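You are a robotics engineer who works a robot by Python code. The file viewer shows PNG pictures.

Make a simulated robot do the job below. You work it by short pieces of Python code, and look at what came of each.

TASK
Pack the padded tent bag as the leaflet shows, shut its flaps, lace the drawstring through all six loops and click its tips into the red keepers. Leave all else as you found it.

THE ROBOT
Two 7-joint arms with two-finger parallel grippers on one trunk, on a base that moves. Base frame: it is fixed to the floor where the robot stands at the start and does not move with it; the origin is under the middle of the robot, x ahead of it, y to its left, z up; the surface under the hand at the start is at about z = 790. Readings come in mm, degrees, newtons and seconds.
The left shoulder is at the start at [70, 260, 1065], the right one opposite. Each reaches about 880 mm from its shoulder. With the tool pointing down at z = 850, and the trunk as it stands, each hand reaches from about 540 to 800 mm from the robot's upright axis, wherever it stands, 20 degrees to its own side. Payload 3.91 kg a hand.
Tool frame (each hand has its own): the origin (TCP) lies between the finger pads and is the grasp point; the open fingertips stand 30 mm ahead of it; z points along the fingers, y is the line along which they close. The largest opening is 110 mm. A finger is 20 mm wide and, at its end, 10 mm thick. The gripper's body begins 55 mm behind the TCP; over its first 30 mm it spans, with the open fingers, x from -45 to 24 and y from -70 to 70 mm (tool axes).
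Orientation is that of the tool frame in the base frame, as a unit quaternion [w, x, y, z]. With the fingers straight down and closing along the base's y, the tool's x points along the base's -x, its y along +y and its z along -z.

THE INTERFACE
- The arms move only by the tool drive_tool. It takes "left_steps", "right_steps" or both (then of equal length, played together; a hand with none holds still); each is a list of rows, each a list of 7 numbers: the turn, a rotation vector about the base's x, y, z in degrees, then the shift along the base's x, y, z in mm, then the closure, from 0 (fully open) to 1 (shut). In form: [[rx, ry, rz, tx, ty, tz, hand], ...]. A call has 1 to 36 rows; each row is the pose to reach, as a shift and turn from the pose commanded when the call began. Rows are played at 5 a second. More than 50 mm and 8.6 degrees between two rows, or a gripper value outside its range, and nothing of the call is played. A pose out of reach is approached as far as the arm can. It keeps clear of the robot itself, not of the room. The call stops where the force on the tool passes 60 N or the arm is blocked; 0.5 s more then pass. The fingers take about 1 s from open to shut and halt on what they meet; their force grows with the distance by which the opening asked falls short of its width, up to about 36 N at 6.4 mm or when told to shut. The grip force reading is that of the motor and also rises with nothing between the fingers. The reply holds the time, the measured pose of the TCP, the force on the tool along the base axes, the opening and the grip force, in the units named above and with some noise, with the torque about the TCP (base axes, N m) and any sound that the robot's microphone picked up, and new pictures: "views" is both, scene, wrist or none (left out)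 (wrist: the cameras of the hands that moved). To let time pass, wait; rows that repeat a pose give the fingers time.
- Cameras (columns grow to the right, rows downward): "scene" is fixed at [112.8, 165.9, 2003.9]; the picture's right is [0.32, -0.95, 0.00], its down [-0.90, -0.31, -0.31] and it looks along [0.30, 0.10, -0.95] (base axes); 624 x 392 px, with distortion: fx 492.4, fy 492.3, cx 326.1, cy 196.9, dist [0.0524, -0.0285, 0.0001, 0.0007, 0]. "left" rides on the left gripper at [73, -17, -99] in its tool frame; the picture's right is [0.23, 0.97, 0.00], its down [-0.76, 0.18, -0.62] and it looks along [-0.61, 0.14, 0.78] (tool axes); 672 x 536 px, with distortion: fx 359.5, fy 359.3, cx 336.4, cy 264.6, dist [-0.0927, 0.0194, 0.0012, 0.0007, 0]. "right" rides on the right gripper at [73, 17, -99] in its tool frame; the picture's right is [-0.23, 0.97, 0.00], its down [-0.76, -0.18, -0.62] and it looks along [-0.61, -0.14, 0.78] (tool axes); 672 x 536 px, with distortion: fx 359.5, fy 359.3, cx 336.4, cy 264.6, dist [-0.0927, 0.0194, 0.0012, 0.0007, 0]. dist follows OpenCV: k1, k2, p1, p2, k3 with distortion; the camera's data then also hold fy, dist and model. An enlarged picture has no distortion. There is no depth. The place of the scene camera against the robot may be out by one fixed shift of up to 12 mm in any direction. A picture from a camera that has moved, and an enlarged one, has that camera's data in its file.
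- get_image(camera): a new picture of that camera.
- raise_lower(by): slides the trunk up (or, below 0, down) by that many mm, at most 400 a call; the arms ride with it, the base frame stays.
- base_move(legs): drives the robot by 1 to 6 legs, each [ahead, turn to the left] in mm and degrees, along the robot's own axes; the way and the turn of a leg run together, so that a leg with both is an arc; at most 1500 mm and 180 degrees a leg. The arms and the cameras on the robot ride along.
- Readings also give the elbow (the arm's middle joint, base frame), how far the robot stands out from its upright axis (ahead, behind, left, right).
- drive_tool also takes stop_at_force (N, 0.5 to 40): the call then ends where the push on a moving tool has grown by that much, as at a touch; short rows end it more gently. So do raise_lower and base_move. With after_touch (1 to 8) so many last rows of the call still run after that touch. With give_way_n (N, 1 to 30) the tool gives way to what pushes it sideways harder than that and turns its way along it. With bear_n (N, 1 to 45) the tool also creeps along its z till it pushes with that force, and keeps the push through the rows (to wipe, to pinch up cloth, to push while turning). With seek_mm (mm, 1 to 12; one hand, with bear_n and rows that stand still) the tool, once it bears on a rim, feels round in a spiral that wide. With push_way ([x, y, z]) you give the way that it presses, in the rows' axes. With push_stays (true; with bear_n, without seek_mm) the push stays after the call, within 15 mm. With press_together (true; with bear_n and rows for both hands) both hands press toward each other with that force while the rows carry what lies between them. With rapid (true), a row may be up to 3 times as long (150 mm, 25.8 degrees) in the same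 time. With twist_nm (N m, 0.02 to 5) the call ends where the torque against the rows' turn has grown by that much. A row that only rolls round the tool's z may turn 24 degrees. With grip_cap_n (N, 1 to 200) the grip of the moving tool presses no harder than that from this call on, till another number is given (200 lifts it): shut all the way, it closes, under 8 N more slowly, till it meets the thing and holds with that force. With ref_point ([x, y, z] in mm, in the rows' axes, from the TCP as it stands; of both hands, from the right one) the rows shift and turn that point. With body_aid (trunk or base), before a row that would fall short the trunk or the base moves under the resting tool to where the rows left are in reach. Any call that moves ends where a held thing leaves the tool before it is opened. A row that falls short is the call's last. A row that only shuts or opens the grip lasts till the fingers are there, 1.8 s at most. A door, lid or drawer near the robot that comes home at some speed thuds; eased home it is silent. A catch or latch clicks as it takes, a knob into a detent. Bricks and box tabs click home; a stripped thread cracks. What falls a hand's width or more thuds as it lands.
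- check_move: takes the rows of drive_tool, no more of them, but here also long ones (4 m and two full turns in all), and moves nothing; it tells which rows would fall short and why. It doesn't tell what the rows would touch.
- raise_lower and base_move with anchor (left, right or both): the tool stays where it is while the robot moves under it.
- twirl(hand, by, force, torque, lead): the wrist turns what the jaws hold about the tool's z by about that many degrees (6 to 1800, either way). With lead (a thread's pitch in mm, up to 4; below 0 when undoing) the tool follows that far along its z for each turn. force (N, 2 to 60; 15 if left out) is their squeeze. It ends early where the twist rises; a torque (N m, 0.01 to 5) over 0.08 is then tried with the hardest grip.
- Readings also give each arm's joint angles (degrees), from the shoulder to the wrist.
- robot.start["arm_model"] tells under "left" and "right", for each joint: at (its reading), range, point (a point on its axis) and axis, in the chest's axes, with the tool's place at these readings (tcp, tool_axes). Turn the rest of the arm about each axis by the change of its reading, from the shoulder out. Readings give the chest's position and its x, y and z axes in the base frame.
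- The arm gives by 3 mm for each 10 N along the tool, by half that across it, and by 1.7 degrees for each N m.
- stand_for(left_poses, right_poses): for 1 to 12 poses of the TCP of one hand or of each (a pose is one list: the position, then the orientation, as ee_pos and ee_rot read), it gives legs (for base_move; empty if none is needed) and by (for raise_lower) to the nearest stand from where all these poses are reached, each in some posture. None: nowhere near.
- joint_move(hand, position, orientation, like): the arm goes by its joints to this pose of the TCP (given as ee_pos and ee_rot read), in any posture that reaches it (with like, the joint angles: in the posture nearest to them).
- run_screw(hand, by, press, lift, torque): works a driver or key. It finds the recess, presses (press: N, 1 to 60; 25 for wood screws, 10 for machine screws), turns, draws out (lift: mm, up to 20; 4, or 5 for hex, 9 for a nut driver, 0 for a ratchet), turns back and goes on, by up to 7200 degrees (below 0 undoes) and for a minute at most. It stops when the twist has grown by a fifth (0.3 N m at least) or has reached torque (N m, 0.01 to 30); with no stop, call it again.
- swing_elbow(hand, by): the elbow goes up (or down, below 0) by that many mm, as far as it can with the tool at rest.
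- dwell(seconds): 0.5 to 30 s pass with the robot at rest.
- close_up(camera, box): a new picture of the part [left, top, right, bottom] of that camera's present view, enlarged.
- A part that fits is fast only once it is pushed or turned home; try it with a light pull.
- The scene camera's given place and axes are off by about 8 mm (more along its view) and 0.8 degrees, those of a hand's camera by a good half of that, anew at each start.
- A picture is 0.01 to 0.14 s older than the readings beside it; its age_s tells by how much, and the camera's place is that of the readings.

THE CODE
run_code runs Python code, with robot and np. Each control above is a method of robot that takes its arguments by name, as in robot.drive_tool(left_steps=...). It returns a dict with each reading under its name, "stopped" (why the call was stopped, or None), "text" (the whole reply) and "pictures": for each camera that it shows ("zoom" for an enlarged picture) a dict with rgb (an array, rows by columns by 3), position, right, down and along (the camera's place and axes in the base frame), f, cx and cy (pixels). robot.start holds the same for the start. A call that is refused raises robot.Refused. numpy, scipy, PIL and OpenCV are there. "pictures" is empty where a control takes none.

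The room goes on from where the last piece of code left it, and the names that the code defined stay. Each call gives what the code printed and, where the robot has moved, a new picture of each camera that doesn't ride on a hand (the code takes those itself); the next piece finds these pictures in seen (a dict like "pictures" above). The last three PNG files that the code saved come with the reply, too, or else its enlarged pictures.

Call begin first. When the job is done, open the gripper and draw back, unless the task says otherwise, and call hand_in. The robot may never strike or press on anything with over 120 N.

Request:
begin()

```text
The code runs in /workdir/runs/start0.
time_s: 0.0
left_ee_pos: [426.6, 469.4, 1019.3]
left_ee_rot: [0.0, 0.0, 1.0, 0.0]
left_ft_force: [0.6, -0.9, 0.0]
left_moment: [-0.01, 0.0, -0.03]
left_width: 110.2
left_grip_force: 0.0
left_joint angles: [-17.4, 135.6, 18.1, 109.5, -67.5, 38.1, 132.0]
left_elbow: [181.7, 515.8, 1320.1]
right_ee_pos: [455.5, 27.7, 1115.6]
right_ee_rot: [0.0, 0.001, 1.0, 0.0]
right_ft_force: [-0.1, -0.3, 0.9]
right_moment: [0.0, 0.0, -0.01]
right_width: 110.0
right_grip_force: 0.1
right_joint angles: [150.5, -8.3, -122.8, 84.4, -50.5, 63.3, -172.1]
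right_elbow: [268.0, -177.2, 1380.9]
trunk travel left (down, up): [-575.0, 365.0]
robot x, y, heading: [1.2, 3.7, -0.0]
stands out: [502.0, 284.0, 601.0, 324.0]
chest position: [-1.0, -0.5, 1066.1]
chest axes: [[1.0, 0.0, -0.0001], [0.0, 1.0, -0.0002], [0.0001, 0.0002, 1.0]]
at 0 s; pictures: scene
```

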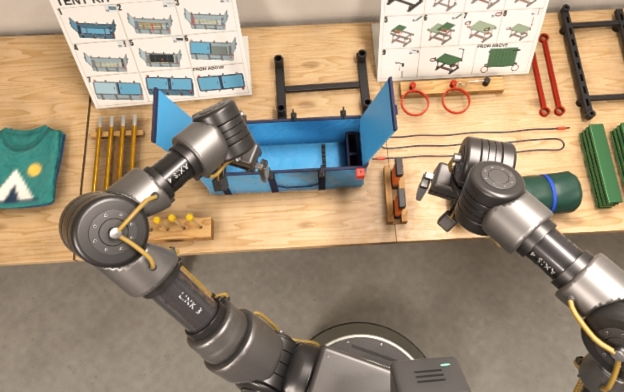

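```python
import numpy as np, cv2
from PIL import Image
print(robot.start.keys())
print(robot.start['text'])
print(robot.start['arm_model'])
def save(p,name):
    Image.fromarray(p['rgb']).save(name)
r=robot.close_up(camera='scene',box=[50,0,260,115]); save(r['pictures']['zoom'],'a.png')
print({k:v for k,v in r['pictures']['zoom'].items() if k!='rgb'}, r['pictures']['zoom']['rgb'].shape)
r=robot.get_image(camera='left'); save(r['pictures']['left'],'b.png')
r=robot.get_image(camera='right'); save(r['pictures']['right'],'c.png')
print({k:v for k,v in r['pictures']['right'].items() if k!='rgb'})
```

```text
dict_keys(['stopped', 'text', 'time_s', 'left_ee_pos', 'left_ee_rot', 'left_ft_force', 'left_moment', 'left_width', 'left_grip_force', 'left_joint angles', 'left_elbow', 'right_ee_pos', 'right_ee_rot', 'right_ft_force', 'right_moment', 'right_width', 'right_grip_force', 'right_joint angles', 'right_elbow', 'trunk travel left (down, up)', 'robot x, y, heading', 'stands out', 'chest position', 'chest axes', 'pictures', 'arm_model'])
time_s: 0.0
left_ee_pos: [426.6, 469.4, 1019.3]
left_ee_rot: [0.0, 0.0, 1.0, 0.0]
left_ft_force: [0.6, -0.9, 0.0]
left_moment: [-0.01, 0.0, -0.03]
left_width: 110.2
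left_grip_force: 0.0
left_joint angles: [-17.4, 135.6, 18.1, 109.5, -67.5, 38.1, 132.0]
left_elbow: [181.7, 515.8, 1320.1]
right_ee_pos: [455.5, 27.7, 1115.6]
right_ee_rot: [0.0, 0.001, 1.0, 0.0]
right_ft_force: [-0.1, -0.3, 0.9]
right_moment: [0.0, 0.0, -0.01]
right_width: 110.0
right_grip_force: 0.1
right_joint angles: [150.5, -8.3, -122.8, 84.4, -50.5, 63.3, -172.1]
right_elbow: [268.0, -177.2, 1380.9]
trunk travel left (down, up): [-575.0, 365.0]
robot x, y, heading: [1.2, 3.7, -0.0]
stands out: [502.0, 284.0, 601.0, 324.0]
chest position: [-1.0, -0.5, 1066.1]
chest axes: [[1.0, 0.0, -0.0001], [0.0, 1.0, -0.0002], [0.0001, 0.0002, 1.0]]
{'left': {'at': [-17.42, 135.64, 18.14, 109.53, -67.54, 38.12, 132.03], 'range': [[-66.0, 170.0], [-23.0, 147.0], [-147.0, 147.0], [2.0, 144.0], [-84.0, 84.0], [-115.0, 115.0], [-172.0, 172.0]], 'point': [[69.9, 187.5, 0.1], [69.9, 259.9, 0.1], [94.1, 339.3, 77.6], [181.0, 517.5, 256.0], [393.2, 432.7, 205.4], [425.3, 468.3, 144.4], [425.3, 468.3, 89.4]], 'axis': [[0.0, -1.0, -0.0002], [0.9542, 0.0001, -0.2992], [-0.214, -0.699, -0.6824], [0.0982, 0.6796, -0.727], [-0.5266, -0.5843, -0.6174], [-0.7428, 0.6695, -0.0001], [-0.0002, -0.0001, 1.0]], 'slides': [False, False, False, False, False, False, False], 'tcp': [425.3, 468.3, -45.6], 'tool_axes': [[-1.0, 0.0, -0.0002], [0.0, 1.0, 0.0001], [0.0002, 0.0001, -1.0]]}, 'right': {'at': [150.46, -8.26, -122.77, 84.41, -50.46, 63.27, -172.1], 'range': [[-66.0, 170.0], [-23.0, 147.0], [-147.0, 147.0], [2.0, 144.0], [-84.0, 84.0], [-115.0, 115.0], [-172.0, 172.0]], 'point': [[69.9, -188.0, 0.0], [69.9, -260.4, 0.0], [125.2, -244.1, 97.8], [267.2, -180.3, 314.3], [387.1, 17.0, 275.6], [455.7, 26.6, 240.8], [455.7, 26.6, 185.8]], 'axis': [[0.0, -1.0, -0.0002], [0.8701, 0.0001, -0.493], [0.4878,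 0.1434, 0.8611], [-0.7699, 0.5356, 0.347], [0.4454, 0.0617, 0.8932], [-0.1376, 0.9905, 0.0002], [0.0001, 0.0003, -1.0]], 'slides': [False, False, False, False, False, False, False], 'tcp': [455.7, 26.6, 50.8], 'tool_axes': [[-1.0, -0.0002, -0.0001], [-0.0002, 1.0, 0.0003], [0.0001, 0.0003, -1.0]]}}
{'position': array([ 112.8,  165.9, 2003.9]), 'right': array([ 0.322 , -0.9468,  0.    ]), 'down': array([-0.899 , -0.3057, -0.3135]), 'along': array([ 0.2968,  0.1009, -0.9496]), 'f': 1485.0, 'cx': 821.8, 'cy': 604.3, 'age_s': 0.117} (388, 624, 3)
{'position': array([ 382.9,   44.8, 1214.5]), 'right': array([ 2.267e-01,  9.740e-01, -5.000e-04]), 'down': array([ 0.7623, -0.177 ,  0.6224]), 'along': array([ 0.6062, -0.1415, -0.7826]), 'f': 359.5, 'cx': 336.4, 'cy': 264.6, 'fy': 359.3, 'dist': array([-0.0927,  0.0194,  0.0012,  0.0007,  0.    ]), 'model': 'radial', 'age_s': 0.112}
at 0 s; pictures: a.png, b.png, c.png
```

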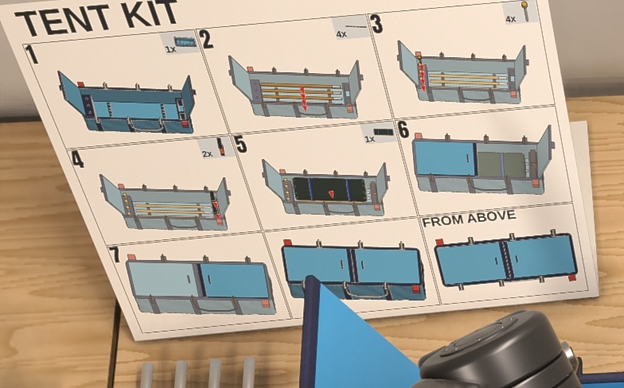

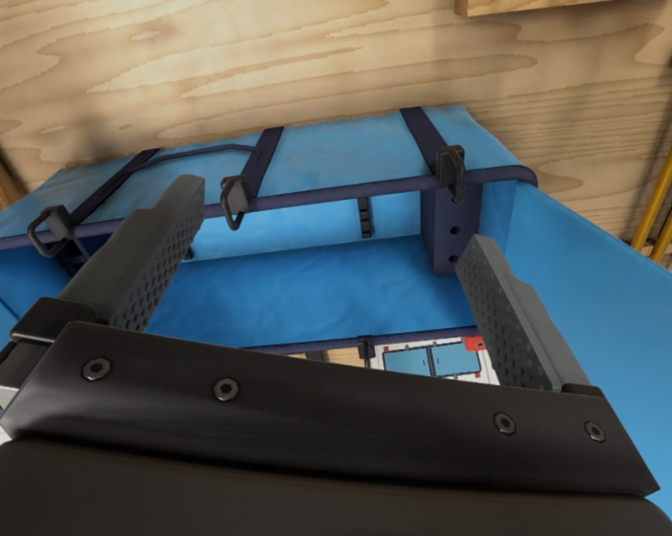

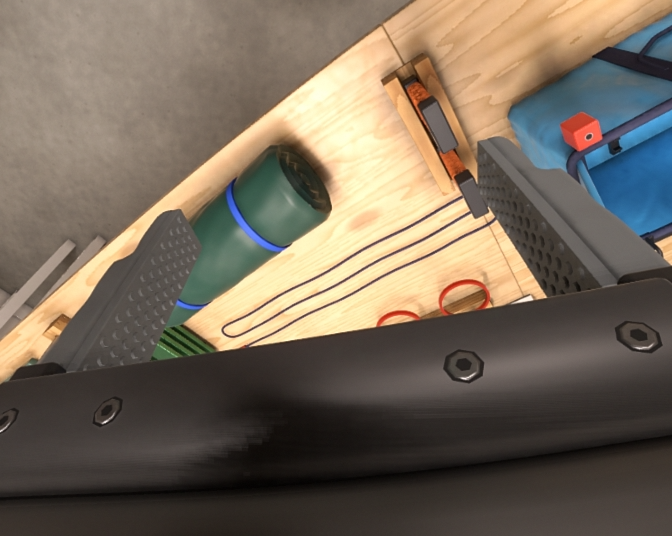

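```python
r=robot.close_up(camera='scene',box=[55,0,160,66]); save(r['pictures']['zoom'],'a.png')
r=robot.close_up(camera='scene',box=[145,0,250,66]); save(r['pictures']['zoom'],'b.png')
r=robot.close_up(camera='scene',box=[140,50,245,116]); save(r['pictures']['zoom'],'c.png')
```

```text
at 0 s; pictures: a.png, b.png, c.png
```

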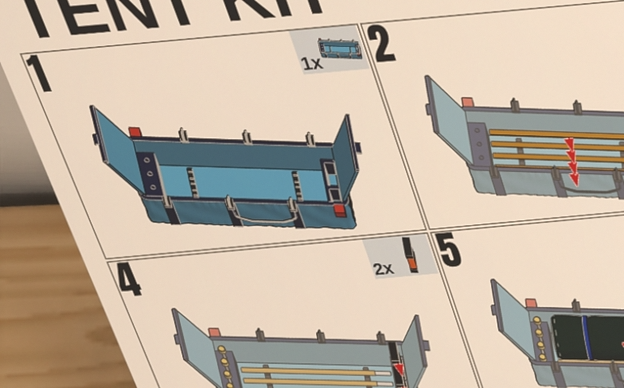

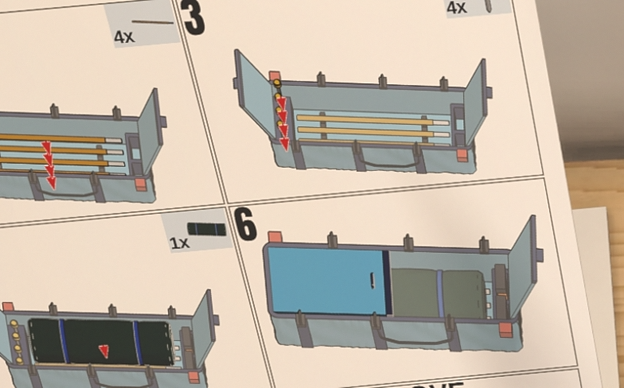

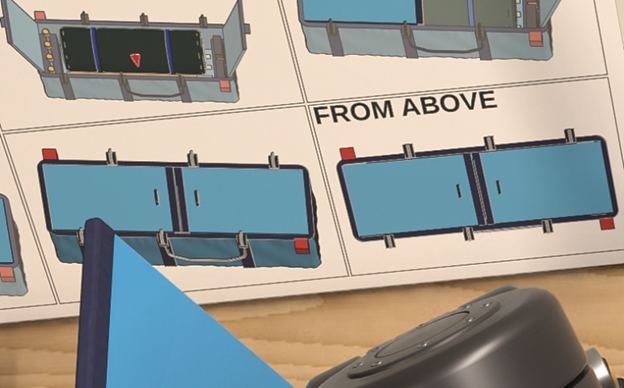

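```python
r=robot.close_up(camera='scene',box=[240,70,440,230]); save(r['pictures']['zoom'],'a.png')
r=robot.close_up(camera='scene',box=[60,90,260,260]); save(r['pictures']['zoom'],'b.png')
r=robot.close_up(camera='scene',box=[370,60,624,240]); save(r['pictures']['zoom'],'c.png')
```

```text
at 0 s; pictures: a.png, b.png, c.png
```

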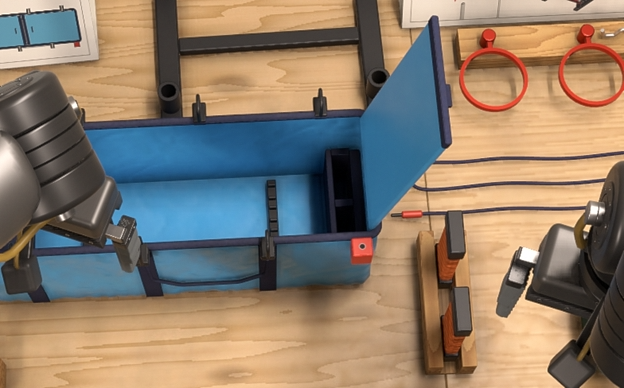

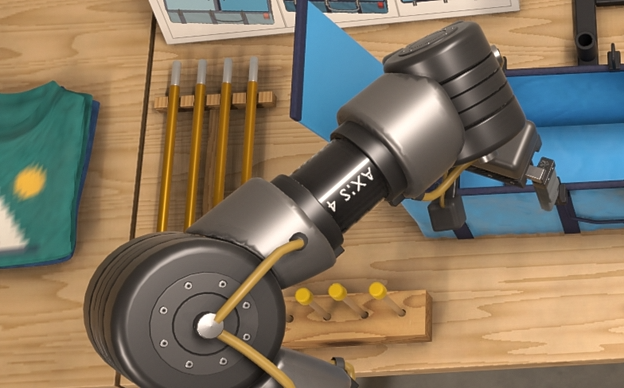

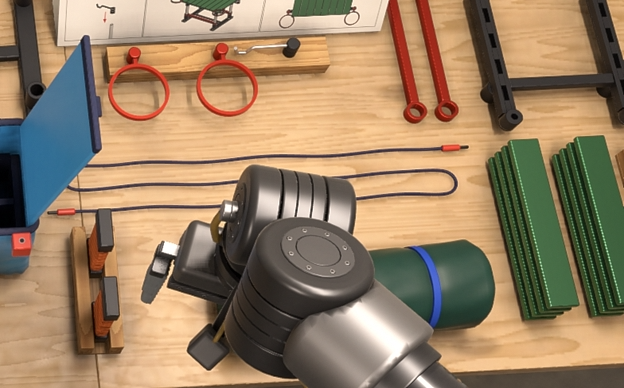

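```python
import time
from scipy.spatial.transform import Rotation as Rot
np.set_printoptions(precision=1,suppress=True,linewidth=160)
def q2R(q): return Rot.from_quat([q[1],q[2],q[3],q[0]]).as_matrix()
def R2q(R):
    q=Rot.from_matrix(R).as_quat(); return [float(q[3]),float(q[0]),float(q[1]),float(q[2])]
def Kof(p): return np.array([[p['f'],0,p['cx']],[0,p.get('fy',p['f']),p['cy']],[0,0,1.]])
def Dof(p): return np.array(p['dist'],float) if 'dist' in p and p['dist'] is not None else np.zeros(5)
def Rc(p):
    M=np.array([p['right'],p['down'],p['along']],float).T
    U,S,V=np.linalg.svd(M); return U@V
def ray(p,px):
    n=cv2.undistortPointsIter(np.array([[px]],float),Kof(p),Dof(p),None,None,(3,50,1e-9))[0,0]
    d=Rc(p)@np.array([n[0],n[1],1.]); return np.array(p['position'],float), d/np.linalg.norm(d)
def onz(p,px,z):
    o,d=ray(p,px); return o+d*(z-o[2])/d[2]
def proj(p,X):
    X=np.atleast_2d(np.array(X,float)); Xc=(X-np.array(p['position']))@Rc(p)
    return cv2.projectPoints(Xc,np.zeros(3),np.zeros(3),Kof(p),Dof(p))[0][:,0]
def tri(obs):
    A=np.zeros((3,3));b=np.zeros(3);rs=[]
    for p,px in obs:
        o,d=ray(p,px); M=np.eye(3)-np.outer(d,d); A+=M;b+=M@o; rs.append((o,M))
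    X=np.linalg.solve(A,b); return X,[round(float(np.linalg.norm(M@(X-o))),1) for o,M in rs]
S0=robot.start['pictures']['scene']
print({k:v for k,v in S0.items() if k!='rgb'})
for n,px,z in [('edge l',(5,265),790),('edge m',(390,241),790),('edge r',(560,230),790),('bag fr bottom',(362,187),790),('bag fl bottom',(212,195),790),('keeper',(360,173),900),('roll end',(580,192),830),('pole top',(100,117),810),('cord tip',(380,158),793),('cord tip2',(563,128),793),('stake',(189,216),880),('back edge',(300,24),790)]:
    print(n,onz(S0,px,z))
```

```text
{'position': array([ 112.8,  165.9, 2003.9]), 'right': array([ 0.3, -0.9,  0. ]), 'down': array([-0.9, -0.3, -0.3]), 'along': array([ 0.3,  0.1, -0.9]), 'f': 492.4, 'cx': 326.1, 'cy': 196.9, 'fy': 492.3, 'dist': array([ 0.1, -0. ,  0. ,  0. ,  0. ]), 'model': 'radial', 'age_s': 0.117}
edge l [ 73.4 981.9 790. ]
edge m [433.3 104.9 790. ]
edge r [ 598.5 -289.5  790. ]
bag fr bottom [548.2 214.9 790. ]
bag fl bottom [401.9 576.8 790. ]
keeper [541.2 225.7 900. ]
roll end [ 695.2 -303.   830. ]
pole top [504.3 936.8 810. ]
cord tip [640.4 194.1 793. ]
cord tip2 [ 880.1 -244.1  793. ]
stake [314.6 577.1 880. ]
back edge [970.6 538.2 790. ]
at 0 s; pictures: none, as the robot has not moved
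```

```python
TH=np.radians(22.4)
RT=Rot.from_euler('z',TH).as_matrix()   # table frame -> base frame
def W(p): return RT@np.array(p,float)
def T(p): return RT.T@np.array(p,float)
ST={'last':robot.start,'grip':{'left':0.,'right':0.}}
def upd(r):
    if 'left_ee_pos' in r: ST['last']=r
    return r
def pose(h):
    r=ST['last']; return T(r[h+'_ee_pos']), RT.T@q2R(r[h+'_ee_rot'])
def force(h): return T(ST['last'][h+'_ft_force'])
def tp(p):
    "picture with camera data in table frame"
    q=dict(p)
    for k in ('position','right','down','along'): q[k]=T(p[k])
    return q
RD=np.diag([-1.,1,-1])
def ori(yaw=0,pitch=0,roll=0):
    "tool down, camera toward -a; pitch>0 tips fingers toward +a (before yaw); roll>0 tips the fingers toward +l"
    return Rot.from_euler('z',yaw,degrees=True).as_matrix()@Rot.from_euler('y',-pitch,degrees=True).as_matrix()@Rot.from_euler('x',roll,degrees=True).as_matrix()@RD
def clos(w): return float(np.clip(1-w/110.,0,1))
def show(h=None):
    r=ST['last']
    for k in ([h] if h else ['left','right']):
        p,R=pose(k)
        print(k,'p',p,'z',np.round(R[:,2],3).tolist(),'x',np.round(R[:,0],3).tolist(),'F',force(k),'w',r[k+'_width'],'gf',r[k+'_grip_force'],'q',np.round(r[k+'_joint angles']).astype(int).tolist(),'elb',T(r[k+'_elbow']))
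def mkrows(h,wps,step=40,astep=7.5,start=None):
    "wps: list of (p,R,width) with None = keep"
    p0,R0=pose(h) if start is None else start
    p,R,g=p0,R0,ST['grip'][h]; rows=[]
    for wp in wps:
        wp=list(wp)+[None]*(3-len(wp))
        p1=p if wp[0] is None else np.array(wp[0],float); R1=R if wp[1] is None else wp[1]; g1=g if wp[2] is None else clos(wp[2])
        rv=Rot.from_matrix(R1@R.T).as_rotvec()
        n=max(1,int(np.ceil(np.linalg.norm(p1-p)/step)),int(np.ceil(np.degrees(np.linalg.norm(rv))/astep)))
        for i in range(1,n+1):
            s=i/n; pi=p+(p1-p)*s; Ri=Rot.from_rotvec(rv*s).as_matrix()@R
            rows.append((pi,Ri,g1))
        p,R,g=p1,R1,g1
    return rows
def rel(rows,p0,R0):
    return [list(map(float,list(RT@np.degrees(Rot.from_matrix(Ri@R0.T).as_rotvec()))+list(RT@(pi-p0))+[g])) for pi,Ri,g in rows]
def extra(r):
    keep=[l for l in r['text'].split('\n') if not l.startswith(('left_','right_','time_s','trunk travel','robot x','stands out','chest '))]
    s=' | '.join(k for k in keep if k.strip())
    if s: print('   >>',s)
def path(h,wps,step=40,astep=7.5,quiet=False,**kw):
    rows=mkrows(h,wps,step,astep); p0,R0=pose(h)
    while rows:
        ch,rows=rows[:36],rows[36:]
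        r=upd(robot.drive_tool(**{h+'_steps':rel(ch,p0,R0)},**kw)); ST['grip'][h]=ch[-1][2]
        p0,R0=ch[-1][0],ch[-1][1]
        extra(r)
        if r['stopped']: print('STOPPED',r['stopped']); break
    if not quiet: show(h)
    return r
def go(h,p=None,R=None,w=None,**kw): return path(h,[(p,R,w)],**kw)
def by(h,d,**kw): return path(h,[(pose(h)[0]+np.array(d,float),None,None)],**kw)
def grip(h,w,n=2,**kw):
    g=clos(w); r=upd(robot.drive_tool(**{h+'_steps':[[0,0,0,0,0,0,g]]*n},**kw)); ST['grip'][h]=g; extra(r)
    print(h,'w',r[h+'_width'],'gf',r[h+'_grip_force'],'F',force(h)); return r
def chk(h,wps):
    p0,R0=pose(h); rows=mkrows(h,wps,1e9,170)
    r=robot.check_move(**{h+'_steps':rel(rows,p0,R0)}); print(r['text']); return r
def img(cam,name=None):
    r=upd(robot.get_image(camera=cam)); p=tp(r['pictures'][cam])
    if name: save(p,name)
    return p
def zoom(cam,box,name=None):
    r=robot.close_up(camera=cam,box=[int(round(b)) for b in box]); p=tp(r['pictures']['zoom'])
    if name: save(p,name)
    return p
def base():
    r=ST['last']; x,y,hd=r['robot x, y, heading']; print('base',T([x,y,0])[:2],hd-np.degrees(TH),'chest',T(r['chest position']),r['trunk travel left (down, up)'],r['stands out'])
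r=upd(robot.raise_lower(by=180)); print(r['text'])
r=upd(robot.base_move(legs=[[0,22.4]])); print(r['text']); show(); base()
```

```text
time_s: 2.8
left_ee_pos: [427.3, 470.4, 1197.7]
left_ee_rot: [0.0, 0.0, 1.0, 0.0]
left_ft_force: [0.5, -0.1, 0.6]
left_moment: [0.0, -0.02, 0.02]
left_width: 110.2
left_grip_force: 0.0
left_joint angles: [-17.2, 135.8, 18.1, 109.3, -67.7, 38.5, 131.8]
left_elbow: [181.7, 516.0, 1500.5]
right_ee_pos: [457.0, 27.4, 1295.2]
right_ee_rot: [0.0, 0.001, 1.0, 0.0]
right_ft_force: [0.2, -0.5, -0.3]
right_moment: [0.01, 0.0, 0.01]
right_width: 110.0
right_grip_force: 0.2
right_joint angles: [150.7, -8.4, -123.0, 84.0, -50.5, 63.8, -172.4]
right_elbow: [262.8, -179.1, 1556.1]
trunk travel left (down, up): [-755.0, 185.0]
robot x, y, heading: [1.2, 3.7, -0.0]
stands out: [502.0, 284.0, 600.0, 324.0]
chest position: [0.6, 0.3, 1241.5]
chest axes: [[1.0, 0.0, -0.0003], [0.0, 1.0, -0.0003], [0.0003, 0.0003, 1.0]]
time_s: 4.8
left_ee_pos: [212.0, 596.2, 1198.9]
left_ee_rot: [0.0, -0.196, 0.981, -0.001]
left_ft_force: [-1.7, -1.1, 0.5]
left_moment: [-0.02, 0.0, 0.0]
left_width: 110.2
left_grip_force: 0.0
left_joint angles: [-17.1, 135.9, 18.1, 109.3, -67.7, 38.6, 131.8]
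left_elbow: [-28.9, 546.0, 1496.9]
right_ee_pos: [409.2, 199.8, 1295.2]
right_ee_rot: [0.001, -0.196, 0.981, -0.001]
right_ft_force: [0.1, 0.7, 0.3]
right_moment: [0.02, 0.02, 0.04]
right_width: 110.0
right_grip_force: 0.3
right_joint angles: [150.7, -8.4, -122.9, 84.0, -50.5, 63.8, -172.3]
right_elbow: [313.6, -61.9, 1556.9]
trunk travel left (down, up): [-752.0, 188.0]
robot x, y, heading: [-0.5, -2.9, 22.3]
stands out: [501.0, 284.0, 601.0, 324.0]
chest position: [0.7, 0.9, 1242.3]
chest axes: [[0.9235, 0.3835, 0.0002], [-0.3835, 0.9235, -0.0011], [-0.0006, 0.0009, 1.0]]
left p [ 423.2  470.4 1198.9] z [-0.0, -0.002, -1.0] x [-1.0, -0.003, 0.0] F [-2.  -0.4  0.5] w 110.2 gf 0.0 q [-17, 136, 18, 109, -68, 39, 132] elb [ 181.3  515.8 1496.9]
right p [ 454.5   28.8 1295.2] z [0.002, -0.002, -1.0] x [-1.0, -0.003, -0.002] F [0.4 0.6 0.3] w 110.0 gf 0.3 q [151, -8, -123, 84, -50, 64, -172] elb [ 266.3 -176.7 1556.9]
base [-1.6 -2.5] -0.09999999999999787 chest [   1.     0.6 1242.3] [-752.0, 188.0] [501.0, 284.0, 601.0, 324.0]
at 5 s; pictures: scene
```

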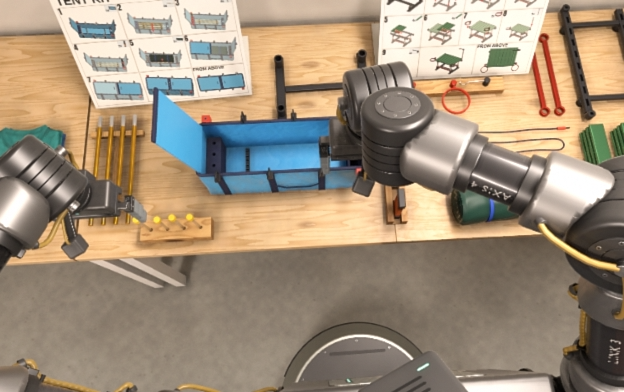

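```python
chk('right',[((430,-400,1250),ori(0))])
go('right',(430,-400,1250),ori(0))
S1=img('scene')
zoom('scene',[140,70,410,240],'a.png')
zoom('scene',[70,100,240,260],'b.png')
zoom('scene',[370,100,600,245],'c.png')
```

```text
right hand would fall short: row 1 (row 1: joint 3, 7 at its end (1 is at the shoulder); short by 254.0 mm and 0.0 degrees; another posture of the arm reaches the last pose; with body_aid the robot looks for a place from which the rows are in reach)
   >> right hand out of reach, approached as far as the arm can: row 5 (row 5: joint 3, 7 at its end (1 is at the shoulder); short by 19.0 mm and 0.0 degrees) | right joints allow a turn about the tool's z of: [360.0, 0.0]
right p [ 445.6 -145.5 1276.6] z [0.002, -0.0, -1.0] x [-1.0, -0.003, -0.002] F [ 0.   0.6 -0.2] w 110.0 gf 0.0 q [162, 7, -146, 109, -29, 57, -173] elb [ 206.6 -290.4 1594. ]
at 6 s; pictures: scene, a.png, b.png, c.png
```

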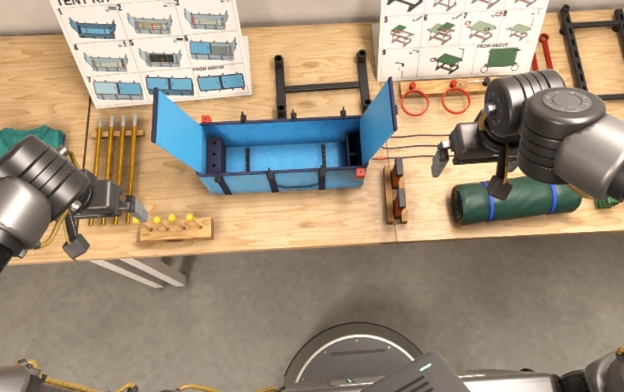

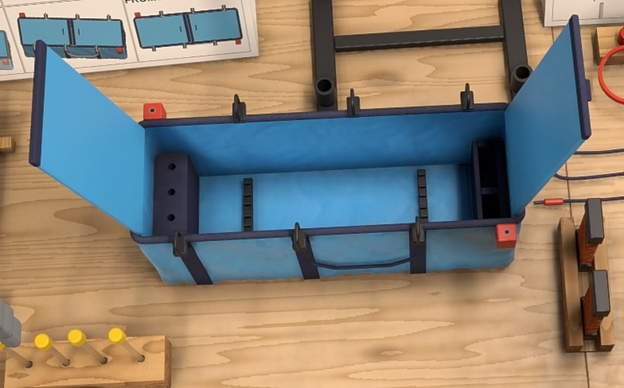

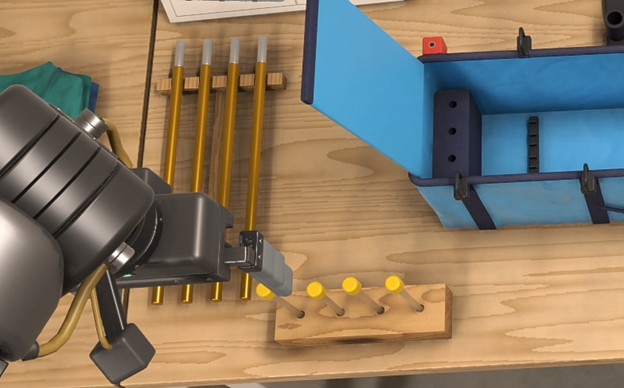

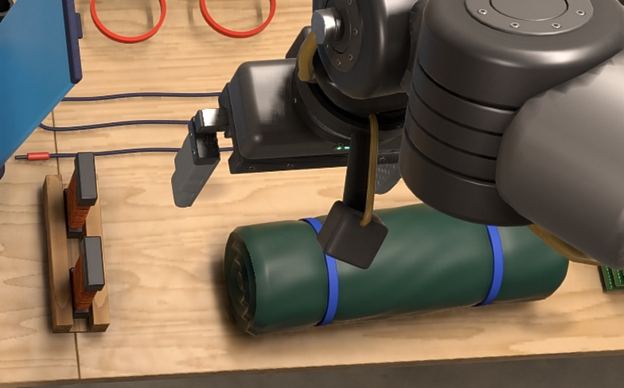

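```python
from scipy.optimize import least_squares
AM=robot.start['arm_model']
def rodr(ax,t):
    K=np.array([[0,-ax[2],ax[1]],[ax[2],0,-ax[0]],[-ax[1],ax[0],0]]); return np.eye(3)+np.sin(t)*K+(1-np.cos(t))*K@K
AMn={h:dict(at=np.array(AM[h]['at']),pt=np.array(AM[h]['point']),ax=np.array([np.array(a)/np.linalg.norm(a) for a in AM[h]['axis']]),tcp=np.array(AM[h]['tcp']),R=np.array(AM[h]['tool_axes']).T,rng=np.array(AM[h]['range'])) for h in ('left','right')}
def fk(h,q,full=False):
    m=AMn[h]; R=np.eye(3); t=np.zeros(3); pts=[];axs=[]
    for i in range(7):
        pts.append(R@m['pt'][i]+t); axs.append(R@m['ax'][i])
        Ri=rodr(m['ax'][i],np.radians(q[i]-m['at'][i])); ti=m['pt'][i]-Ri@m['pt'][i]
        t=R@ti+t; R=R@Ri
    if full: return R@m['tcp']+t,R@m['R'],np.array(pts),np.array(axs)
    return R@m['tcp']+t,R@m['R']
def chest():
    r=ST['last']; return T(r['chest position']), RT.T@np.array(r['chest axes']).T
for h in ('left','right'):
    c,Rch=chest(); p,R=fk(h,ST['last'][h+'_joint angles']); print(c+Rch@p,pose(h)[0], np.degrees(Rot.from_matrix(Rch@R@pose(h)[1].T).magnitude()))
    p,R,pts,axs=fk(h,np.zeros(7),True); print(p,np.round(R,2).tolist());print(pts);print(np.round(axs,2).tolist())
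def ik(h,p,R,q0,ch=None,wreg=1.0,iters=80,qref=None):
    "damped least squares, null space toward mid-range; p,R in table frame"
    c,Rch=chest() if ch is None else ch
    pt=Rch.T@(np.array(p,float)-c); Rt=Rch.T@R; m=AMn[h]; lo,hi=m['rng'].T; mid=(lo+hi)/2; half=(hi-lo)/2
    q=np.array(q0,float)
    for it in range(iters):
        pp,RR,pts,axs=fk(h,q,True)
        e=np.r_[(pt-pp)/300,Rot.from_matrix(Rt@RR.T).as_rotvec()]
        J=np.vstack([np.cross(axs,pp-pts).T/300,axs.T])
        Jp=J.T@np.linalg.inv(J@J.T+1e-3*np.eye(6))
        x=(q-mid)/half
        g=-(x**5)*0.3*wreg if it<iters-15 else 0*x
        dq=Jp@e+(np.eye(7)-Jp@J)@g
        n=np.abs(dq).max(); 
        if n>0.3: dq*=0.3/n
        q=np.clip(q+np.degrees(dq),lo,hi)
    pp,RR,pts,axs=fk(h,q,True)
    err=np.linalg.norm(pt-pp)+5*np.degrees(Rot.from_matrix(Rt@RR.T).magnitude())
    return q,err,float(np.minimum(q-lo,hi-q).min()),c+Rch@pts[3]
def sols(h,p,R,n=14,ch=None,pr=True):
    rng=np.random.default_rng(0); lo,hi=AMn[h]['rng'].T; out=[]
    for i in range(n):
        q,e,mg,el=ik(h,p,R,lo+(hi-lo)*rng.uniform(.1,.9,7),ch)
        if e<3 and not any(np.abs(q-o[0]).max()<25 for o in out): out.append((q,mg,el))
    out.sort(key=lambda o:-o[1])
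    if pr:
        for q,mg,el in out[:4]: print('   ',np.round(q).astype(int).tolist(),'margin %.0f'%mg,'elbow',el)
    return out
ch0=(np.array([0,0,1242.]),np.eye(3))
for yaw in (0,90,180,-90):
    print('left yaw',yaw); sols('left',(600,100,950),ori(yaw),ch=ch0)
```

```text
[ 424.9  469.7 1198.8] [ 425.5  469.8 1200.3] 0.10850917748564959
[  70.1  260.1 -877.9] [[-1.0, 0.0, 0.0], [0.0, 1.0, 0.0], [-0.0, 0.0, -1.0]]
[[  69.9  187.5    0.1]
 [  69.9  259.9    0.1]
 [  69.8  259.9 -113.5]
 [ 101.   260.  -378.3]
 [  70.1  260.1 -610.3]
 [  70.1  260.1 -687.9]
 [  70.1  260.1 -742.9]]
[[0.0, -1.0, -0.0], [1.0, 0.0, 0.0], [-0.0, -0.0, 1.0], [-0.0, -1.0, -0.0], [1.0, -0.0, 0.0], [-0.0, -1.0, -0.0], [-0.0, -0.0, 1.0]]
[ 446.1 -146.5 1276. ] [ 445.6 -145.5 1276.6] 0.19255700920944976
[  70.1 -260.2 -878. ] [[-1.0, -0.0, 0.0], [-0.0, 1.0, 0.0], [-0.0, 0.0, -1.0]]
[[  69.9 -188.     0. ]
 [  69.9 -260.4   -0. ]
 [  70.  -260.4 -113.6]
 [ 101.1 -260.3 -378.4]
 [  70.1 -260.2 -610.4]
 [  70.1 -260.2 -688. ]
 [  70.1 -260.2 -743. ]]
[[0.0, -1.0, -0.0], [-1.0, 0.0, -0.0], [0.0, 0.0, -1.0], [0.0, -1.0, -0.0], [-1.0, -0.0, -0.0], [0.0, -1.0, -0.0], [0.0, 0.0, -1.0]]
left yaw 0
    [95, 7, -108, 69, -76, 11, 153] margin 8 elbow [ 448.5  275.1 1267.2]
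left yaw 90
    [100, 5, -118, 72, -67, 17, -112] margin 17 elbow [ 446.3  268.1 1291.7]
left yaw 180
    [99, 6, -116, 72, -69, 16, -23] margin 15 elbow [ 446.9  269.8 1286.9]
left yaw -90
    [99, 6, -116, 72, -69, 16, 67] margin 15 elbow [ 446.9  269.9 1286.6]
at 6 s; pictures: none, as the robot has not moved
```

```python
for cz in (1150,1250,1350,1425):
    ch=(np.array([0,195,cz*1.]),np.eye(3))
    print('=== chest',cz)
    for p,yaw in [((660,195,850),180),((660,195,1100),180),((690,640,820),90),((510,450,880),180),((660,50,940),90)]:
        print('left',p,yaw); sols('left',p,ori(yaw),n=10,ch=ch)
```

```text
=== chest 1150
left (660, 195, 850) 180
    [72, -17, -5, 17, -61, -90, -101] margin 6 elbow [ 423.5  341.7 1070.5]
left (660, 195, 1100) 180
    [100, -18, 20, 2, -54, -111, -106] margin 0 elbow [ 421.3  345.7 1243.8]
left (690, 640, 820) 90
left (510, 450, 880) 180
    [105, 33, -116, 107, -70, 7, -18] margin 14 elbow [ 393.2  640.1 1223.6]
left (660, 50, 940) 90
=== chest 1250
left (660, 195, 850) 180
    [63, -17, -14, 19, -33, -81, -126] margin 6 elbow [ 403.1  335.6 1112.4]
left (660, 195, 1100) 180
    [87, -19, 18, 10, -68, -110, -95] margin 4 elbow [ 431.8  340.8 1263.7]
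left (690, 640, 820) 90
left (510, 450, 880) 180
    [90, 33, -112, 99, -68, -4, -24] margin 16 elbow [ 402.6  637.4 1236.2]
left (660, 50, 940) 90
=== chest 1350
left (660, 195, 850) 180
left (660, 195, 1100) 180
    [76, -18, 5, 18, -66, -100, -98] margin 5 elbow [ 426.6  339.2 1290.3]
    [101, -21, -146, 35, -55, 54, -21] margin 1 elbow [ 415.3  302.6 1391.1]
left (690, 640, 820) 90
left (510, 450, 880) 180
    [73, 31, -105, 86, -66, -13, -36] margin 18 elbow [ 392.4  625.9 1245.6]
left (660, 50, 940) 90
=== chest 1425
left (660, 195, 850) 180
left (660, 195, 1100) 180
    [70, -17, -8, 18, -56, -88, -106] margin 6 elbow [ 419.1  341.7 1328.1]
left (690, 640, 820) 90
left (510, 450, 880) 180
    [60, 28, -95, 72, -64, -19, -49] margin 20 elbow [ 371.2  607.2 1251.3]
left (660, 50, 940) 90
at 6 s; pictures: none, as the robot has not moved
```

```python
t0=time.time()
for ca,cz in ((140,1150),(140,1280),(140,1400)):
    ch=(np.array([ca,195,cz*1.]),np.eye(3))
    print('=== chest',ca,cz)
    for p,yaw in [((660,195,850),180),((660,195,1100),180),((690,640,820),90),((510,450,880),180),((660,50,940),90)]:
        print('left',p,yaw); sols('left',p,ori(yaw),n=10,ch=ch)
print(time.time()-t0)
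```

```text
=== chest 140 1150
left (660, 195, 850) 180
    [99, -3, -114, 83, -67, 12, -3] margin 17 elbow [ 583.2  404.6 1198.3]
left (660, 195, 1100) 180
    [131, -5, -117, 81, -66, 45, -5] margin 18 elbow [ 500.1  395.4 1387.7]
left (690, 640, 820) 90
    [96, -5, 117, 83, 65, 10, -78] margin 18 elbow [ 588.5  446.9 1179. ]
    [97, 48, -118, 82, -68, 8, -146] margin 16 elbow [ 482.9  718.2 1169.1]
left (510, 450, 880) 180
    [107, 38, -117, 139, -69, -3, 7] margin 5 elbow [ 513.5  668.3 1230.6]
left (660, 50, 940) 90
=== chest 140 1280
left (660, 195, 850) 180
    [80, -4, -110, 68, -69, -3, -16] margin 15 elbow [ 577.  396. 1203.]
left (660, 195, 1100) 180
    [115, -3, -114, 87, -66, 27, 0] margin 18 elbow [ 555.4  406.9 1430.3]
left (690, 640, 820) 90
    [80, 43, -116, 69, -56, 4, -151] margin 21 elbow [ 498.6  692.4 1213.5]
    [77, -4, 110, 66, 66, -4, -63] margin 18 elbow [ 577.2  459.6 1183.8]
left (510, 450, 880) 180
    [83, 38, -115, 126, -69, -21, -5] margin 15 elbow [ 520.2  668.2 1231.1]
left (660, 50, 940) 90
=== chest 140 1400
left (660, 195, 850) 180
    [54, -9, -76, 36, -69, -34, -57] margin 14 elbow [ 515.1  368.3 1191.4]
    [40, -9, -37, 42, -61, -70, -86] margin 14 elbow [ 469.2  377.  1133.8]
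left (660, 195, 1100) 180
    [99, -3, -114, 83, -67, 12, -3] margin 17 elbow [ 583.2  404.6 1448.3]
left (690, 640, 820) 90
    [57, 4, 88, 29, 62, -20, -28] margin 22 elbow [ 524.1  514.8 1195.5]
    [66, 31, -125, 44, -41, 14, -153] margin 19 elbow [ 512.2  626.3 1246.9]
left (510, 450, 880) 180
    [60, 39, -103, 107, -65, -32, -26] margin 19 elbow [ 478.1  667.9 1236.1]
left (660, 50, 940) 90
4.811365842819214
at 6 s; pictures: none, as the robot has not moved
```

```python
def drive_to(a,l,hd=0,**kw):
    r=ST['last']; x,y,h0=r['robot x, y, heading']; c=T([x,y,0])[:2]; h0-=np.degrees(TH)
    d=np.array([a,l])-c; L=np.linalg.norm(d); ang=np.degrees(np.arctan2(d[1],d[0]))
    if abs(ang)>90: ang-=180*np.sign(ang); L=-L
    legs=[[0,float(ang-h0)],[float(L),0],[0,float(hd-ang)]]
    print(legs)
    r=upd(robot.base_move(legs=legs,**kw)); extra(r); print(r['stopped']); base(); return r
drive_to(125,195); show()
```

```text
[[0, 57.54509034797577], [234.567382893877, 0], [0, -57.34509034797577]]
None
base [127.7 201.5] 0.10000000000000142 chest [ 127.   202.9 1241.5] [-753.0, 187.0] [492.0, 284.0, 601.0, 354.0]
left p [ 550.9  670.7 1199.9] z [0.002, -0.002, -1.0] x [-1.0, 0.0, -0.002] F [-0.2  0.4  0.2] w 110.2 gf 0.1 q [-17, 136, 18, 109, -68, 38, 132] elb [ 306.1  719.1 1502.4]
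right p [ 572.4   55.4 1275.3] z [-0.001, -0.004, -1.0] x [-1.0, 0.009, 0.001] F [ 0.2  0.  -0.4] w 110.0 gf 0.2 q [163, 6, -146, 109, -28, 57, -172] elb [ 331.2  -85.6 1597.4]
at 13 s; pictures: scene
```

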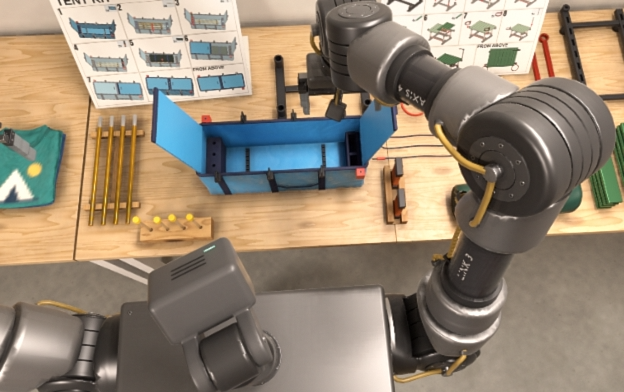

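```python
def jmove(h,p,R,like=None):
    kw={} if like is None else dict(like=[float(x) for x in like])
    r=upd(robot.joint_move(hand=h,position=[float(x) for x in W(p)],orientation=R2q(RT@R),**kw)); extra(r)
    if r['stopped']: print('STOPPED',r['stopped'])
    show(h); return r
sl=sols('left',(600,620,1220),ori(180)); sr=sols('right',(600,-220,1220),ori(180))
```

```text
[139, -12, 116, 103, 65, 44, 1] margin 11 elbow [ 453.3  411.9 1517.1]
    [-25, 143, 26, 102, -67, 43, -44] margin 4 elbow [ 352.7  677.8 1513. ]
    [148, 44, -136, 100, -84, 37, -48] margin 0 elbow [ 370.4  709.3 1472.5]
    [139, -11, 116, 102, 65, 44, 0] margin 12 elbow [ 454.2  -11.3 1516.8]
    [-25, 143, 25, 102, -67, 43, -45] margin 4 elbow [ 351.6 -273.5 1512.8]
    [148, 44, -137, 99, -84, 37, -49] margin 0 elbow [ 368.8 -305.  1472.5]
at 13 s; pictures: none, as the robot has not moved
```

```python
r=upd(robot.raise_lower(by=140)); base()
sl=sols('left',(620,600,1200),ori(180)); sr=sols('right',(620,-200,1200),ori(180))
```

```text
base [127.7 201.5] 0.20000000000000284 chest [ 126.9  201.7 1381.4] [-893.0, 47.0] [493.0, 284.0, 600.0, 355.0]
    [120, -14, 119, 108, 61, 21, -2] margin 9 elbow [ 527.4  394.5 1555.9]
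    [-45, 138, 31, 108, -56, 23, -33] margin 9 elbow [ 423.8  700.6 1569.8]
    [122, 50, -123, 106, -77, 17, -38] margin 7 elbow [ 427.8  736.7 1504.5]
    [120, -14, 119, 108, 61, 21, -2] margin 9 elbow [ 527.9    5.8 1555.5]
    [-45, 138, 30, 108, -56, 23, -34] margin 9 elbow [ 422.6 -298.9 1569.7]
    [122, 51, -123, 106, -77, 17, -39] margin 7 elbow [ 426.4 -335.1 1504.1]
at 16 s; pictures: scene
```

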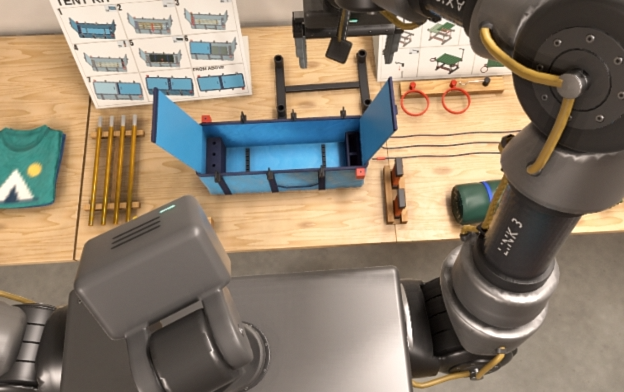

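```python
jmove('right',(620,-160,1230),ori(180),like=[118,35,-117,105,-68,22,-25])
jmove('left',(620,560,1230),ori(180),like=[118,35,-117,105,-68,22,-25])
L1=img('left','a.png'); R1=img('right','b.png')
```

```text
right p [ 620.4 -159.2 1228.8] z [0.0, 0.0, -1.0] x [1.0, 0.001, 0.0] F [ 0.1 -0.1  0.7] w 110.0 gf 0.1 q [129, 44, -130, 109, -71, 22, -31] elb [ 431.8 -306.4 1549. ]
left p [ 620.   559.7 1230.4] z [-0.003, -0.004, -1.0] x [1.0, -0.004, -0.003] F [-0.3  0.  -0.3] w 110.2 gf 0.1 q [129, 44, -130, 109, -71, 22, -31] elb [ 434.6  705.1 1547.9]
at 24 s; pictures: scene, a.png, b.png
```

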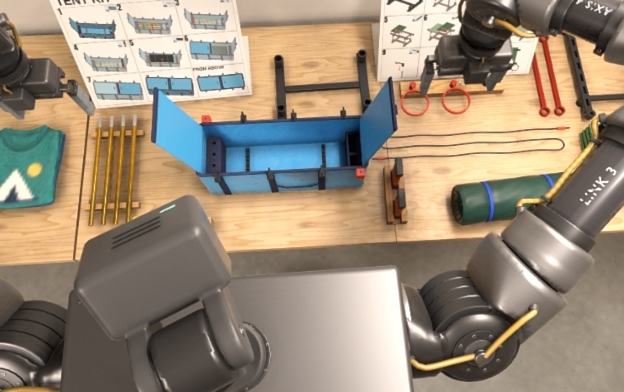

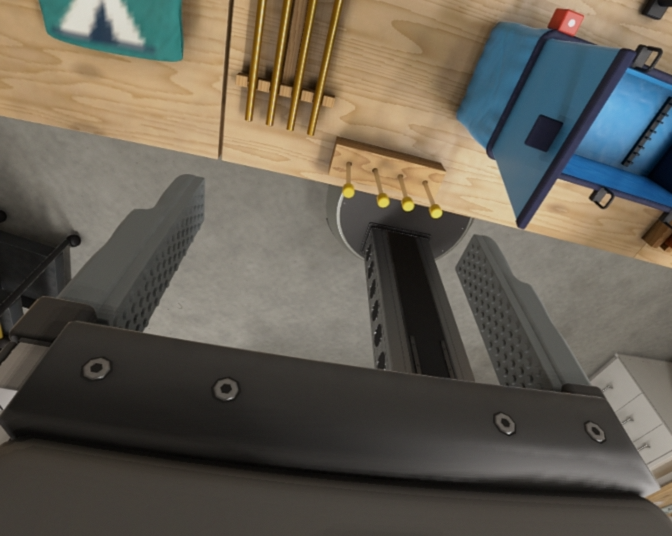

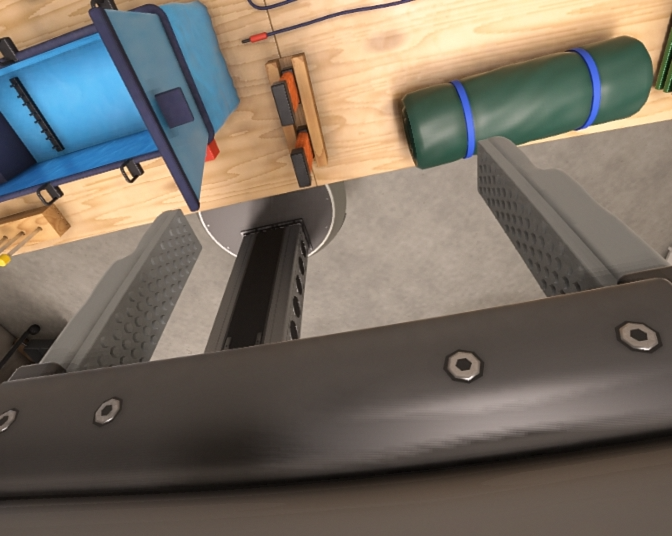

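```python
def track(h,wps,ch=None,pr=True):
    q=np.array(ST['last'][h+'_joint angles']); res=[]
    for pi,Ri,g in mkrows(h,wps,60,12):
        q,e,mg,el=ik(h,pi,Ri,q,ch,iters=30); res.append((e,mg))
    res=np.array(res)
    if pr: print('track',h,'maxerr %.1f minmargin %.0f'%(res[:,0].max(),res[:,1].min()),np.round(q).astype(int).tolist(),'elbow',el)
    return res[:,0].max()
track('left',[((780,520,1200),ori(180,-72))]); chk('left',[((780,520,1200),ori(180,-72))])
go('left',(780,520,1200),ori(180,-72))
L2=img('left','a.png')
```

```text
track left maxerr 0.0 minmargin 10 [66, 57, -81, 115, -4, -57, -92] elbow [ 409.4  763.3 1296.3]
every row is in reach
   >> left joints allow a turn about the tool's z of: [110.0, -350.0]
left p [ 780.1  522.1 1199.5] z [0.953, 0.005, -0.304] x [0.304, 0.009, 0.953] F [ 0.1 -0.5 -0.5] w 110.2 gf 0.0 q [98, 53, -125, 115, 7, -58, -75] elb [ 443.   747.7 1398.9]
at 27 s; pictures: scene, a.png
```

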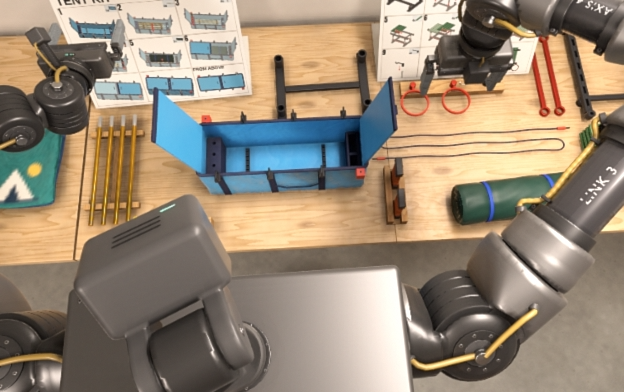

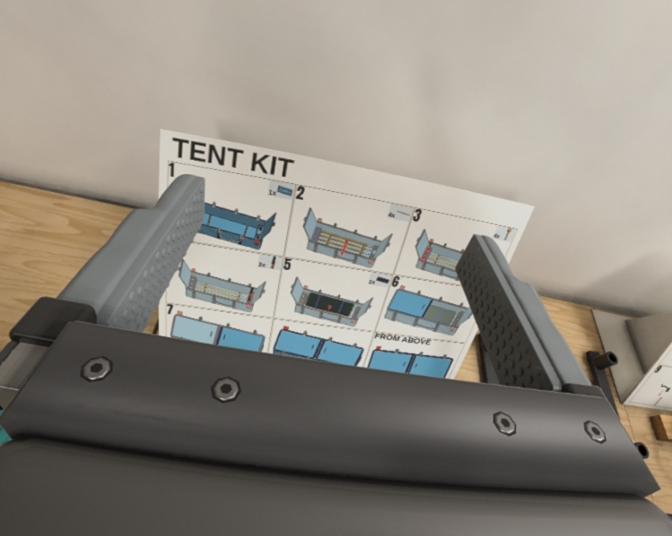

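```python
go('left',(770,500,1170),ori(180,-52))
L3=img('left','a.png')
zoom('left',[180,20,380,180],'b.png'); zoom('left',[340,60,540,220],'c.png')
```

```text
>> left joints allow a turn about the tool's z of: [140.0, -220.0]
left p [ 770.6  499.2 1169.5] z [0.789, -0.005, -0.614] x [0.614, -0.008, 0.789] F [ 0.7 -0.6 -0.2] w 110.2 gf 0.0 q [103, 46, -117, 112, -41, -44, -38] elb [ 477.4  715.9 1434.3]
at 28 s; pictures: scene, a.png, b.png, c.png
```

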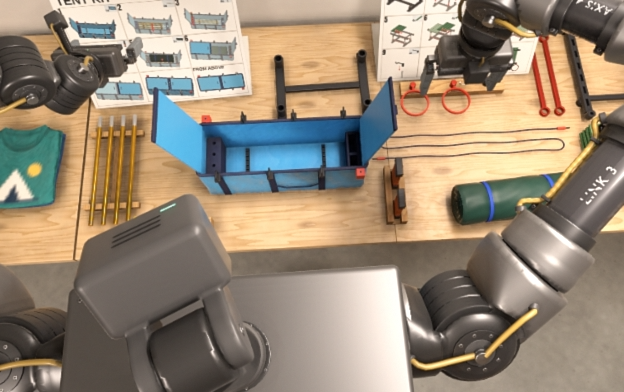

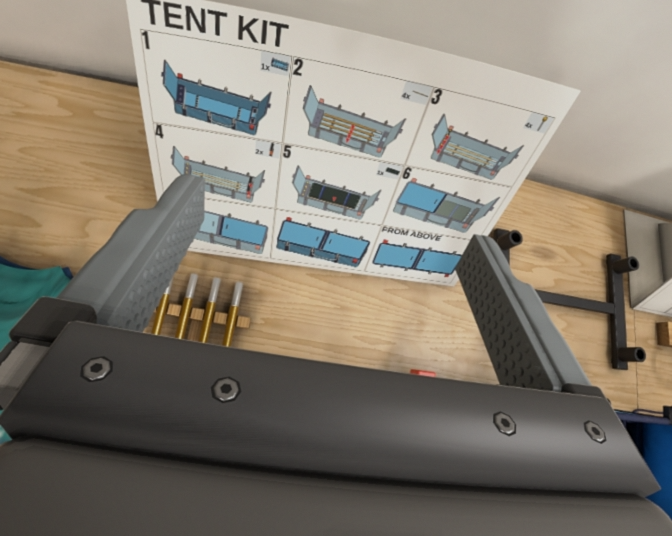

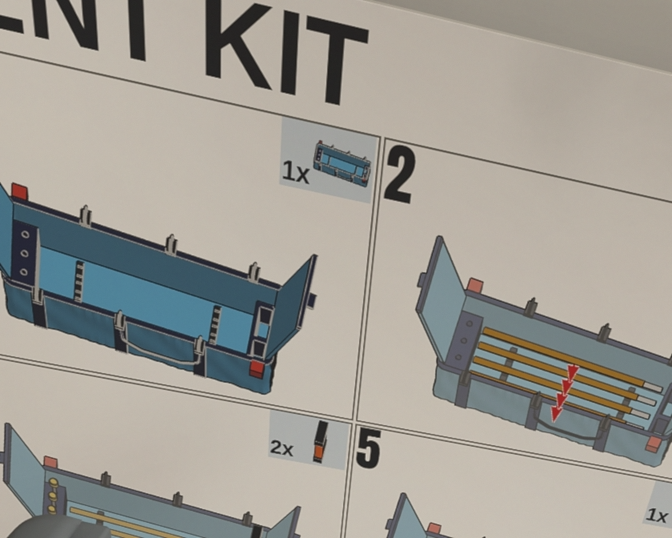

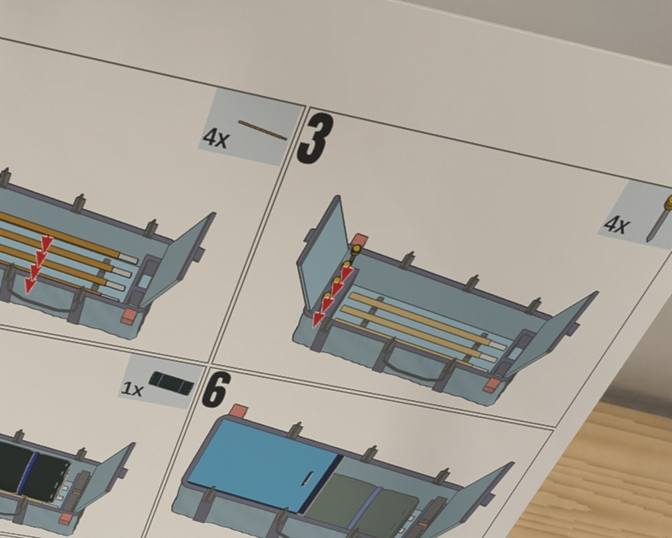

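```python
go('left',(770,540,1170),ori(180,-45))
L3=img('left')
c=L3['rgb']
zoom('left',[170,70,320,190],'a.png'); zoom('left',[300,90,440,200],'b.png'); zoom('left',[280,150,500,260],'c.png')
```

```text
>> left joints allow a turn about the tool's z of: [140.0, -220.0]
left p [ 769.1  539.9 1170.9] z [0.707, 0.0, -0.707] x [0.707, 0.008, 0.707] F [ 0.6 -0.7 -0.4] w 110.2 gf 0.2 q [105, 50, -117, 108, -46, -32, -40] elb [ 458.6  731.  1441.4]
at 29 s; pictures: scene, a.png, b.png, c.png
```

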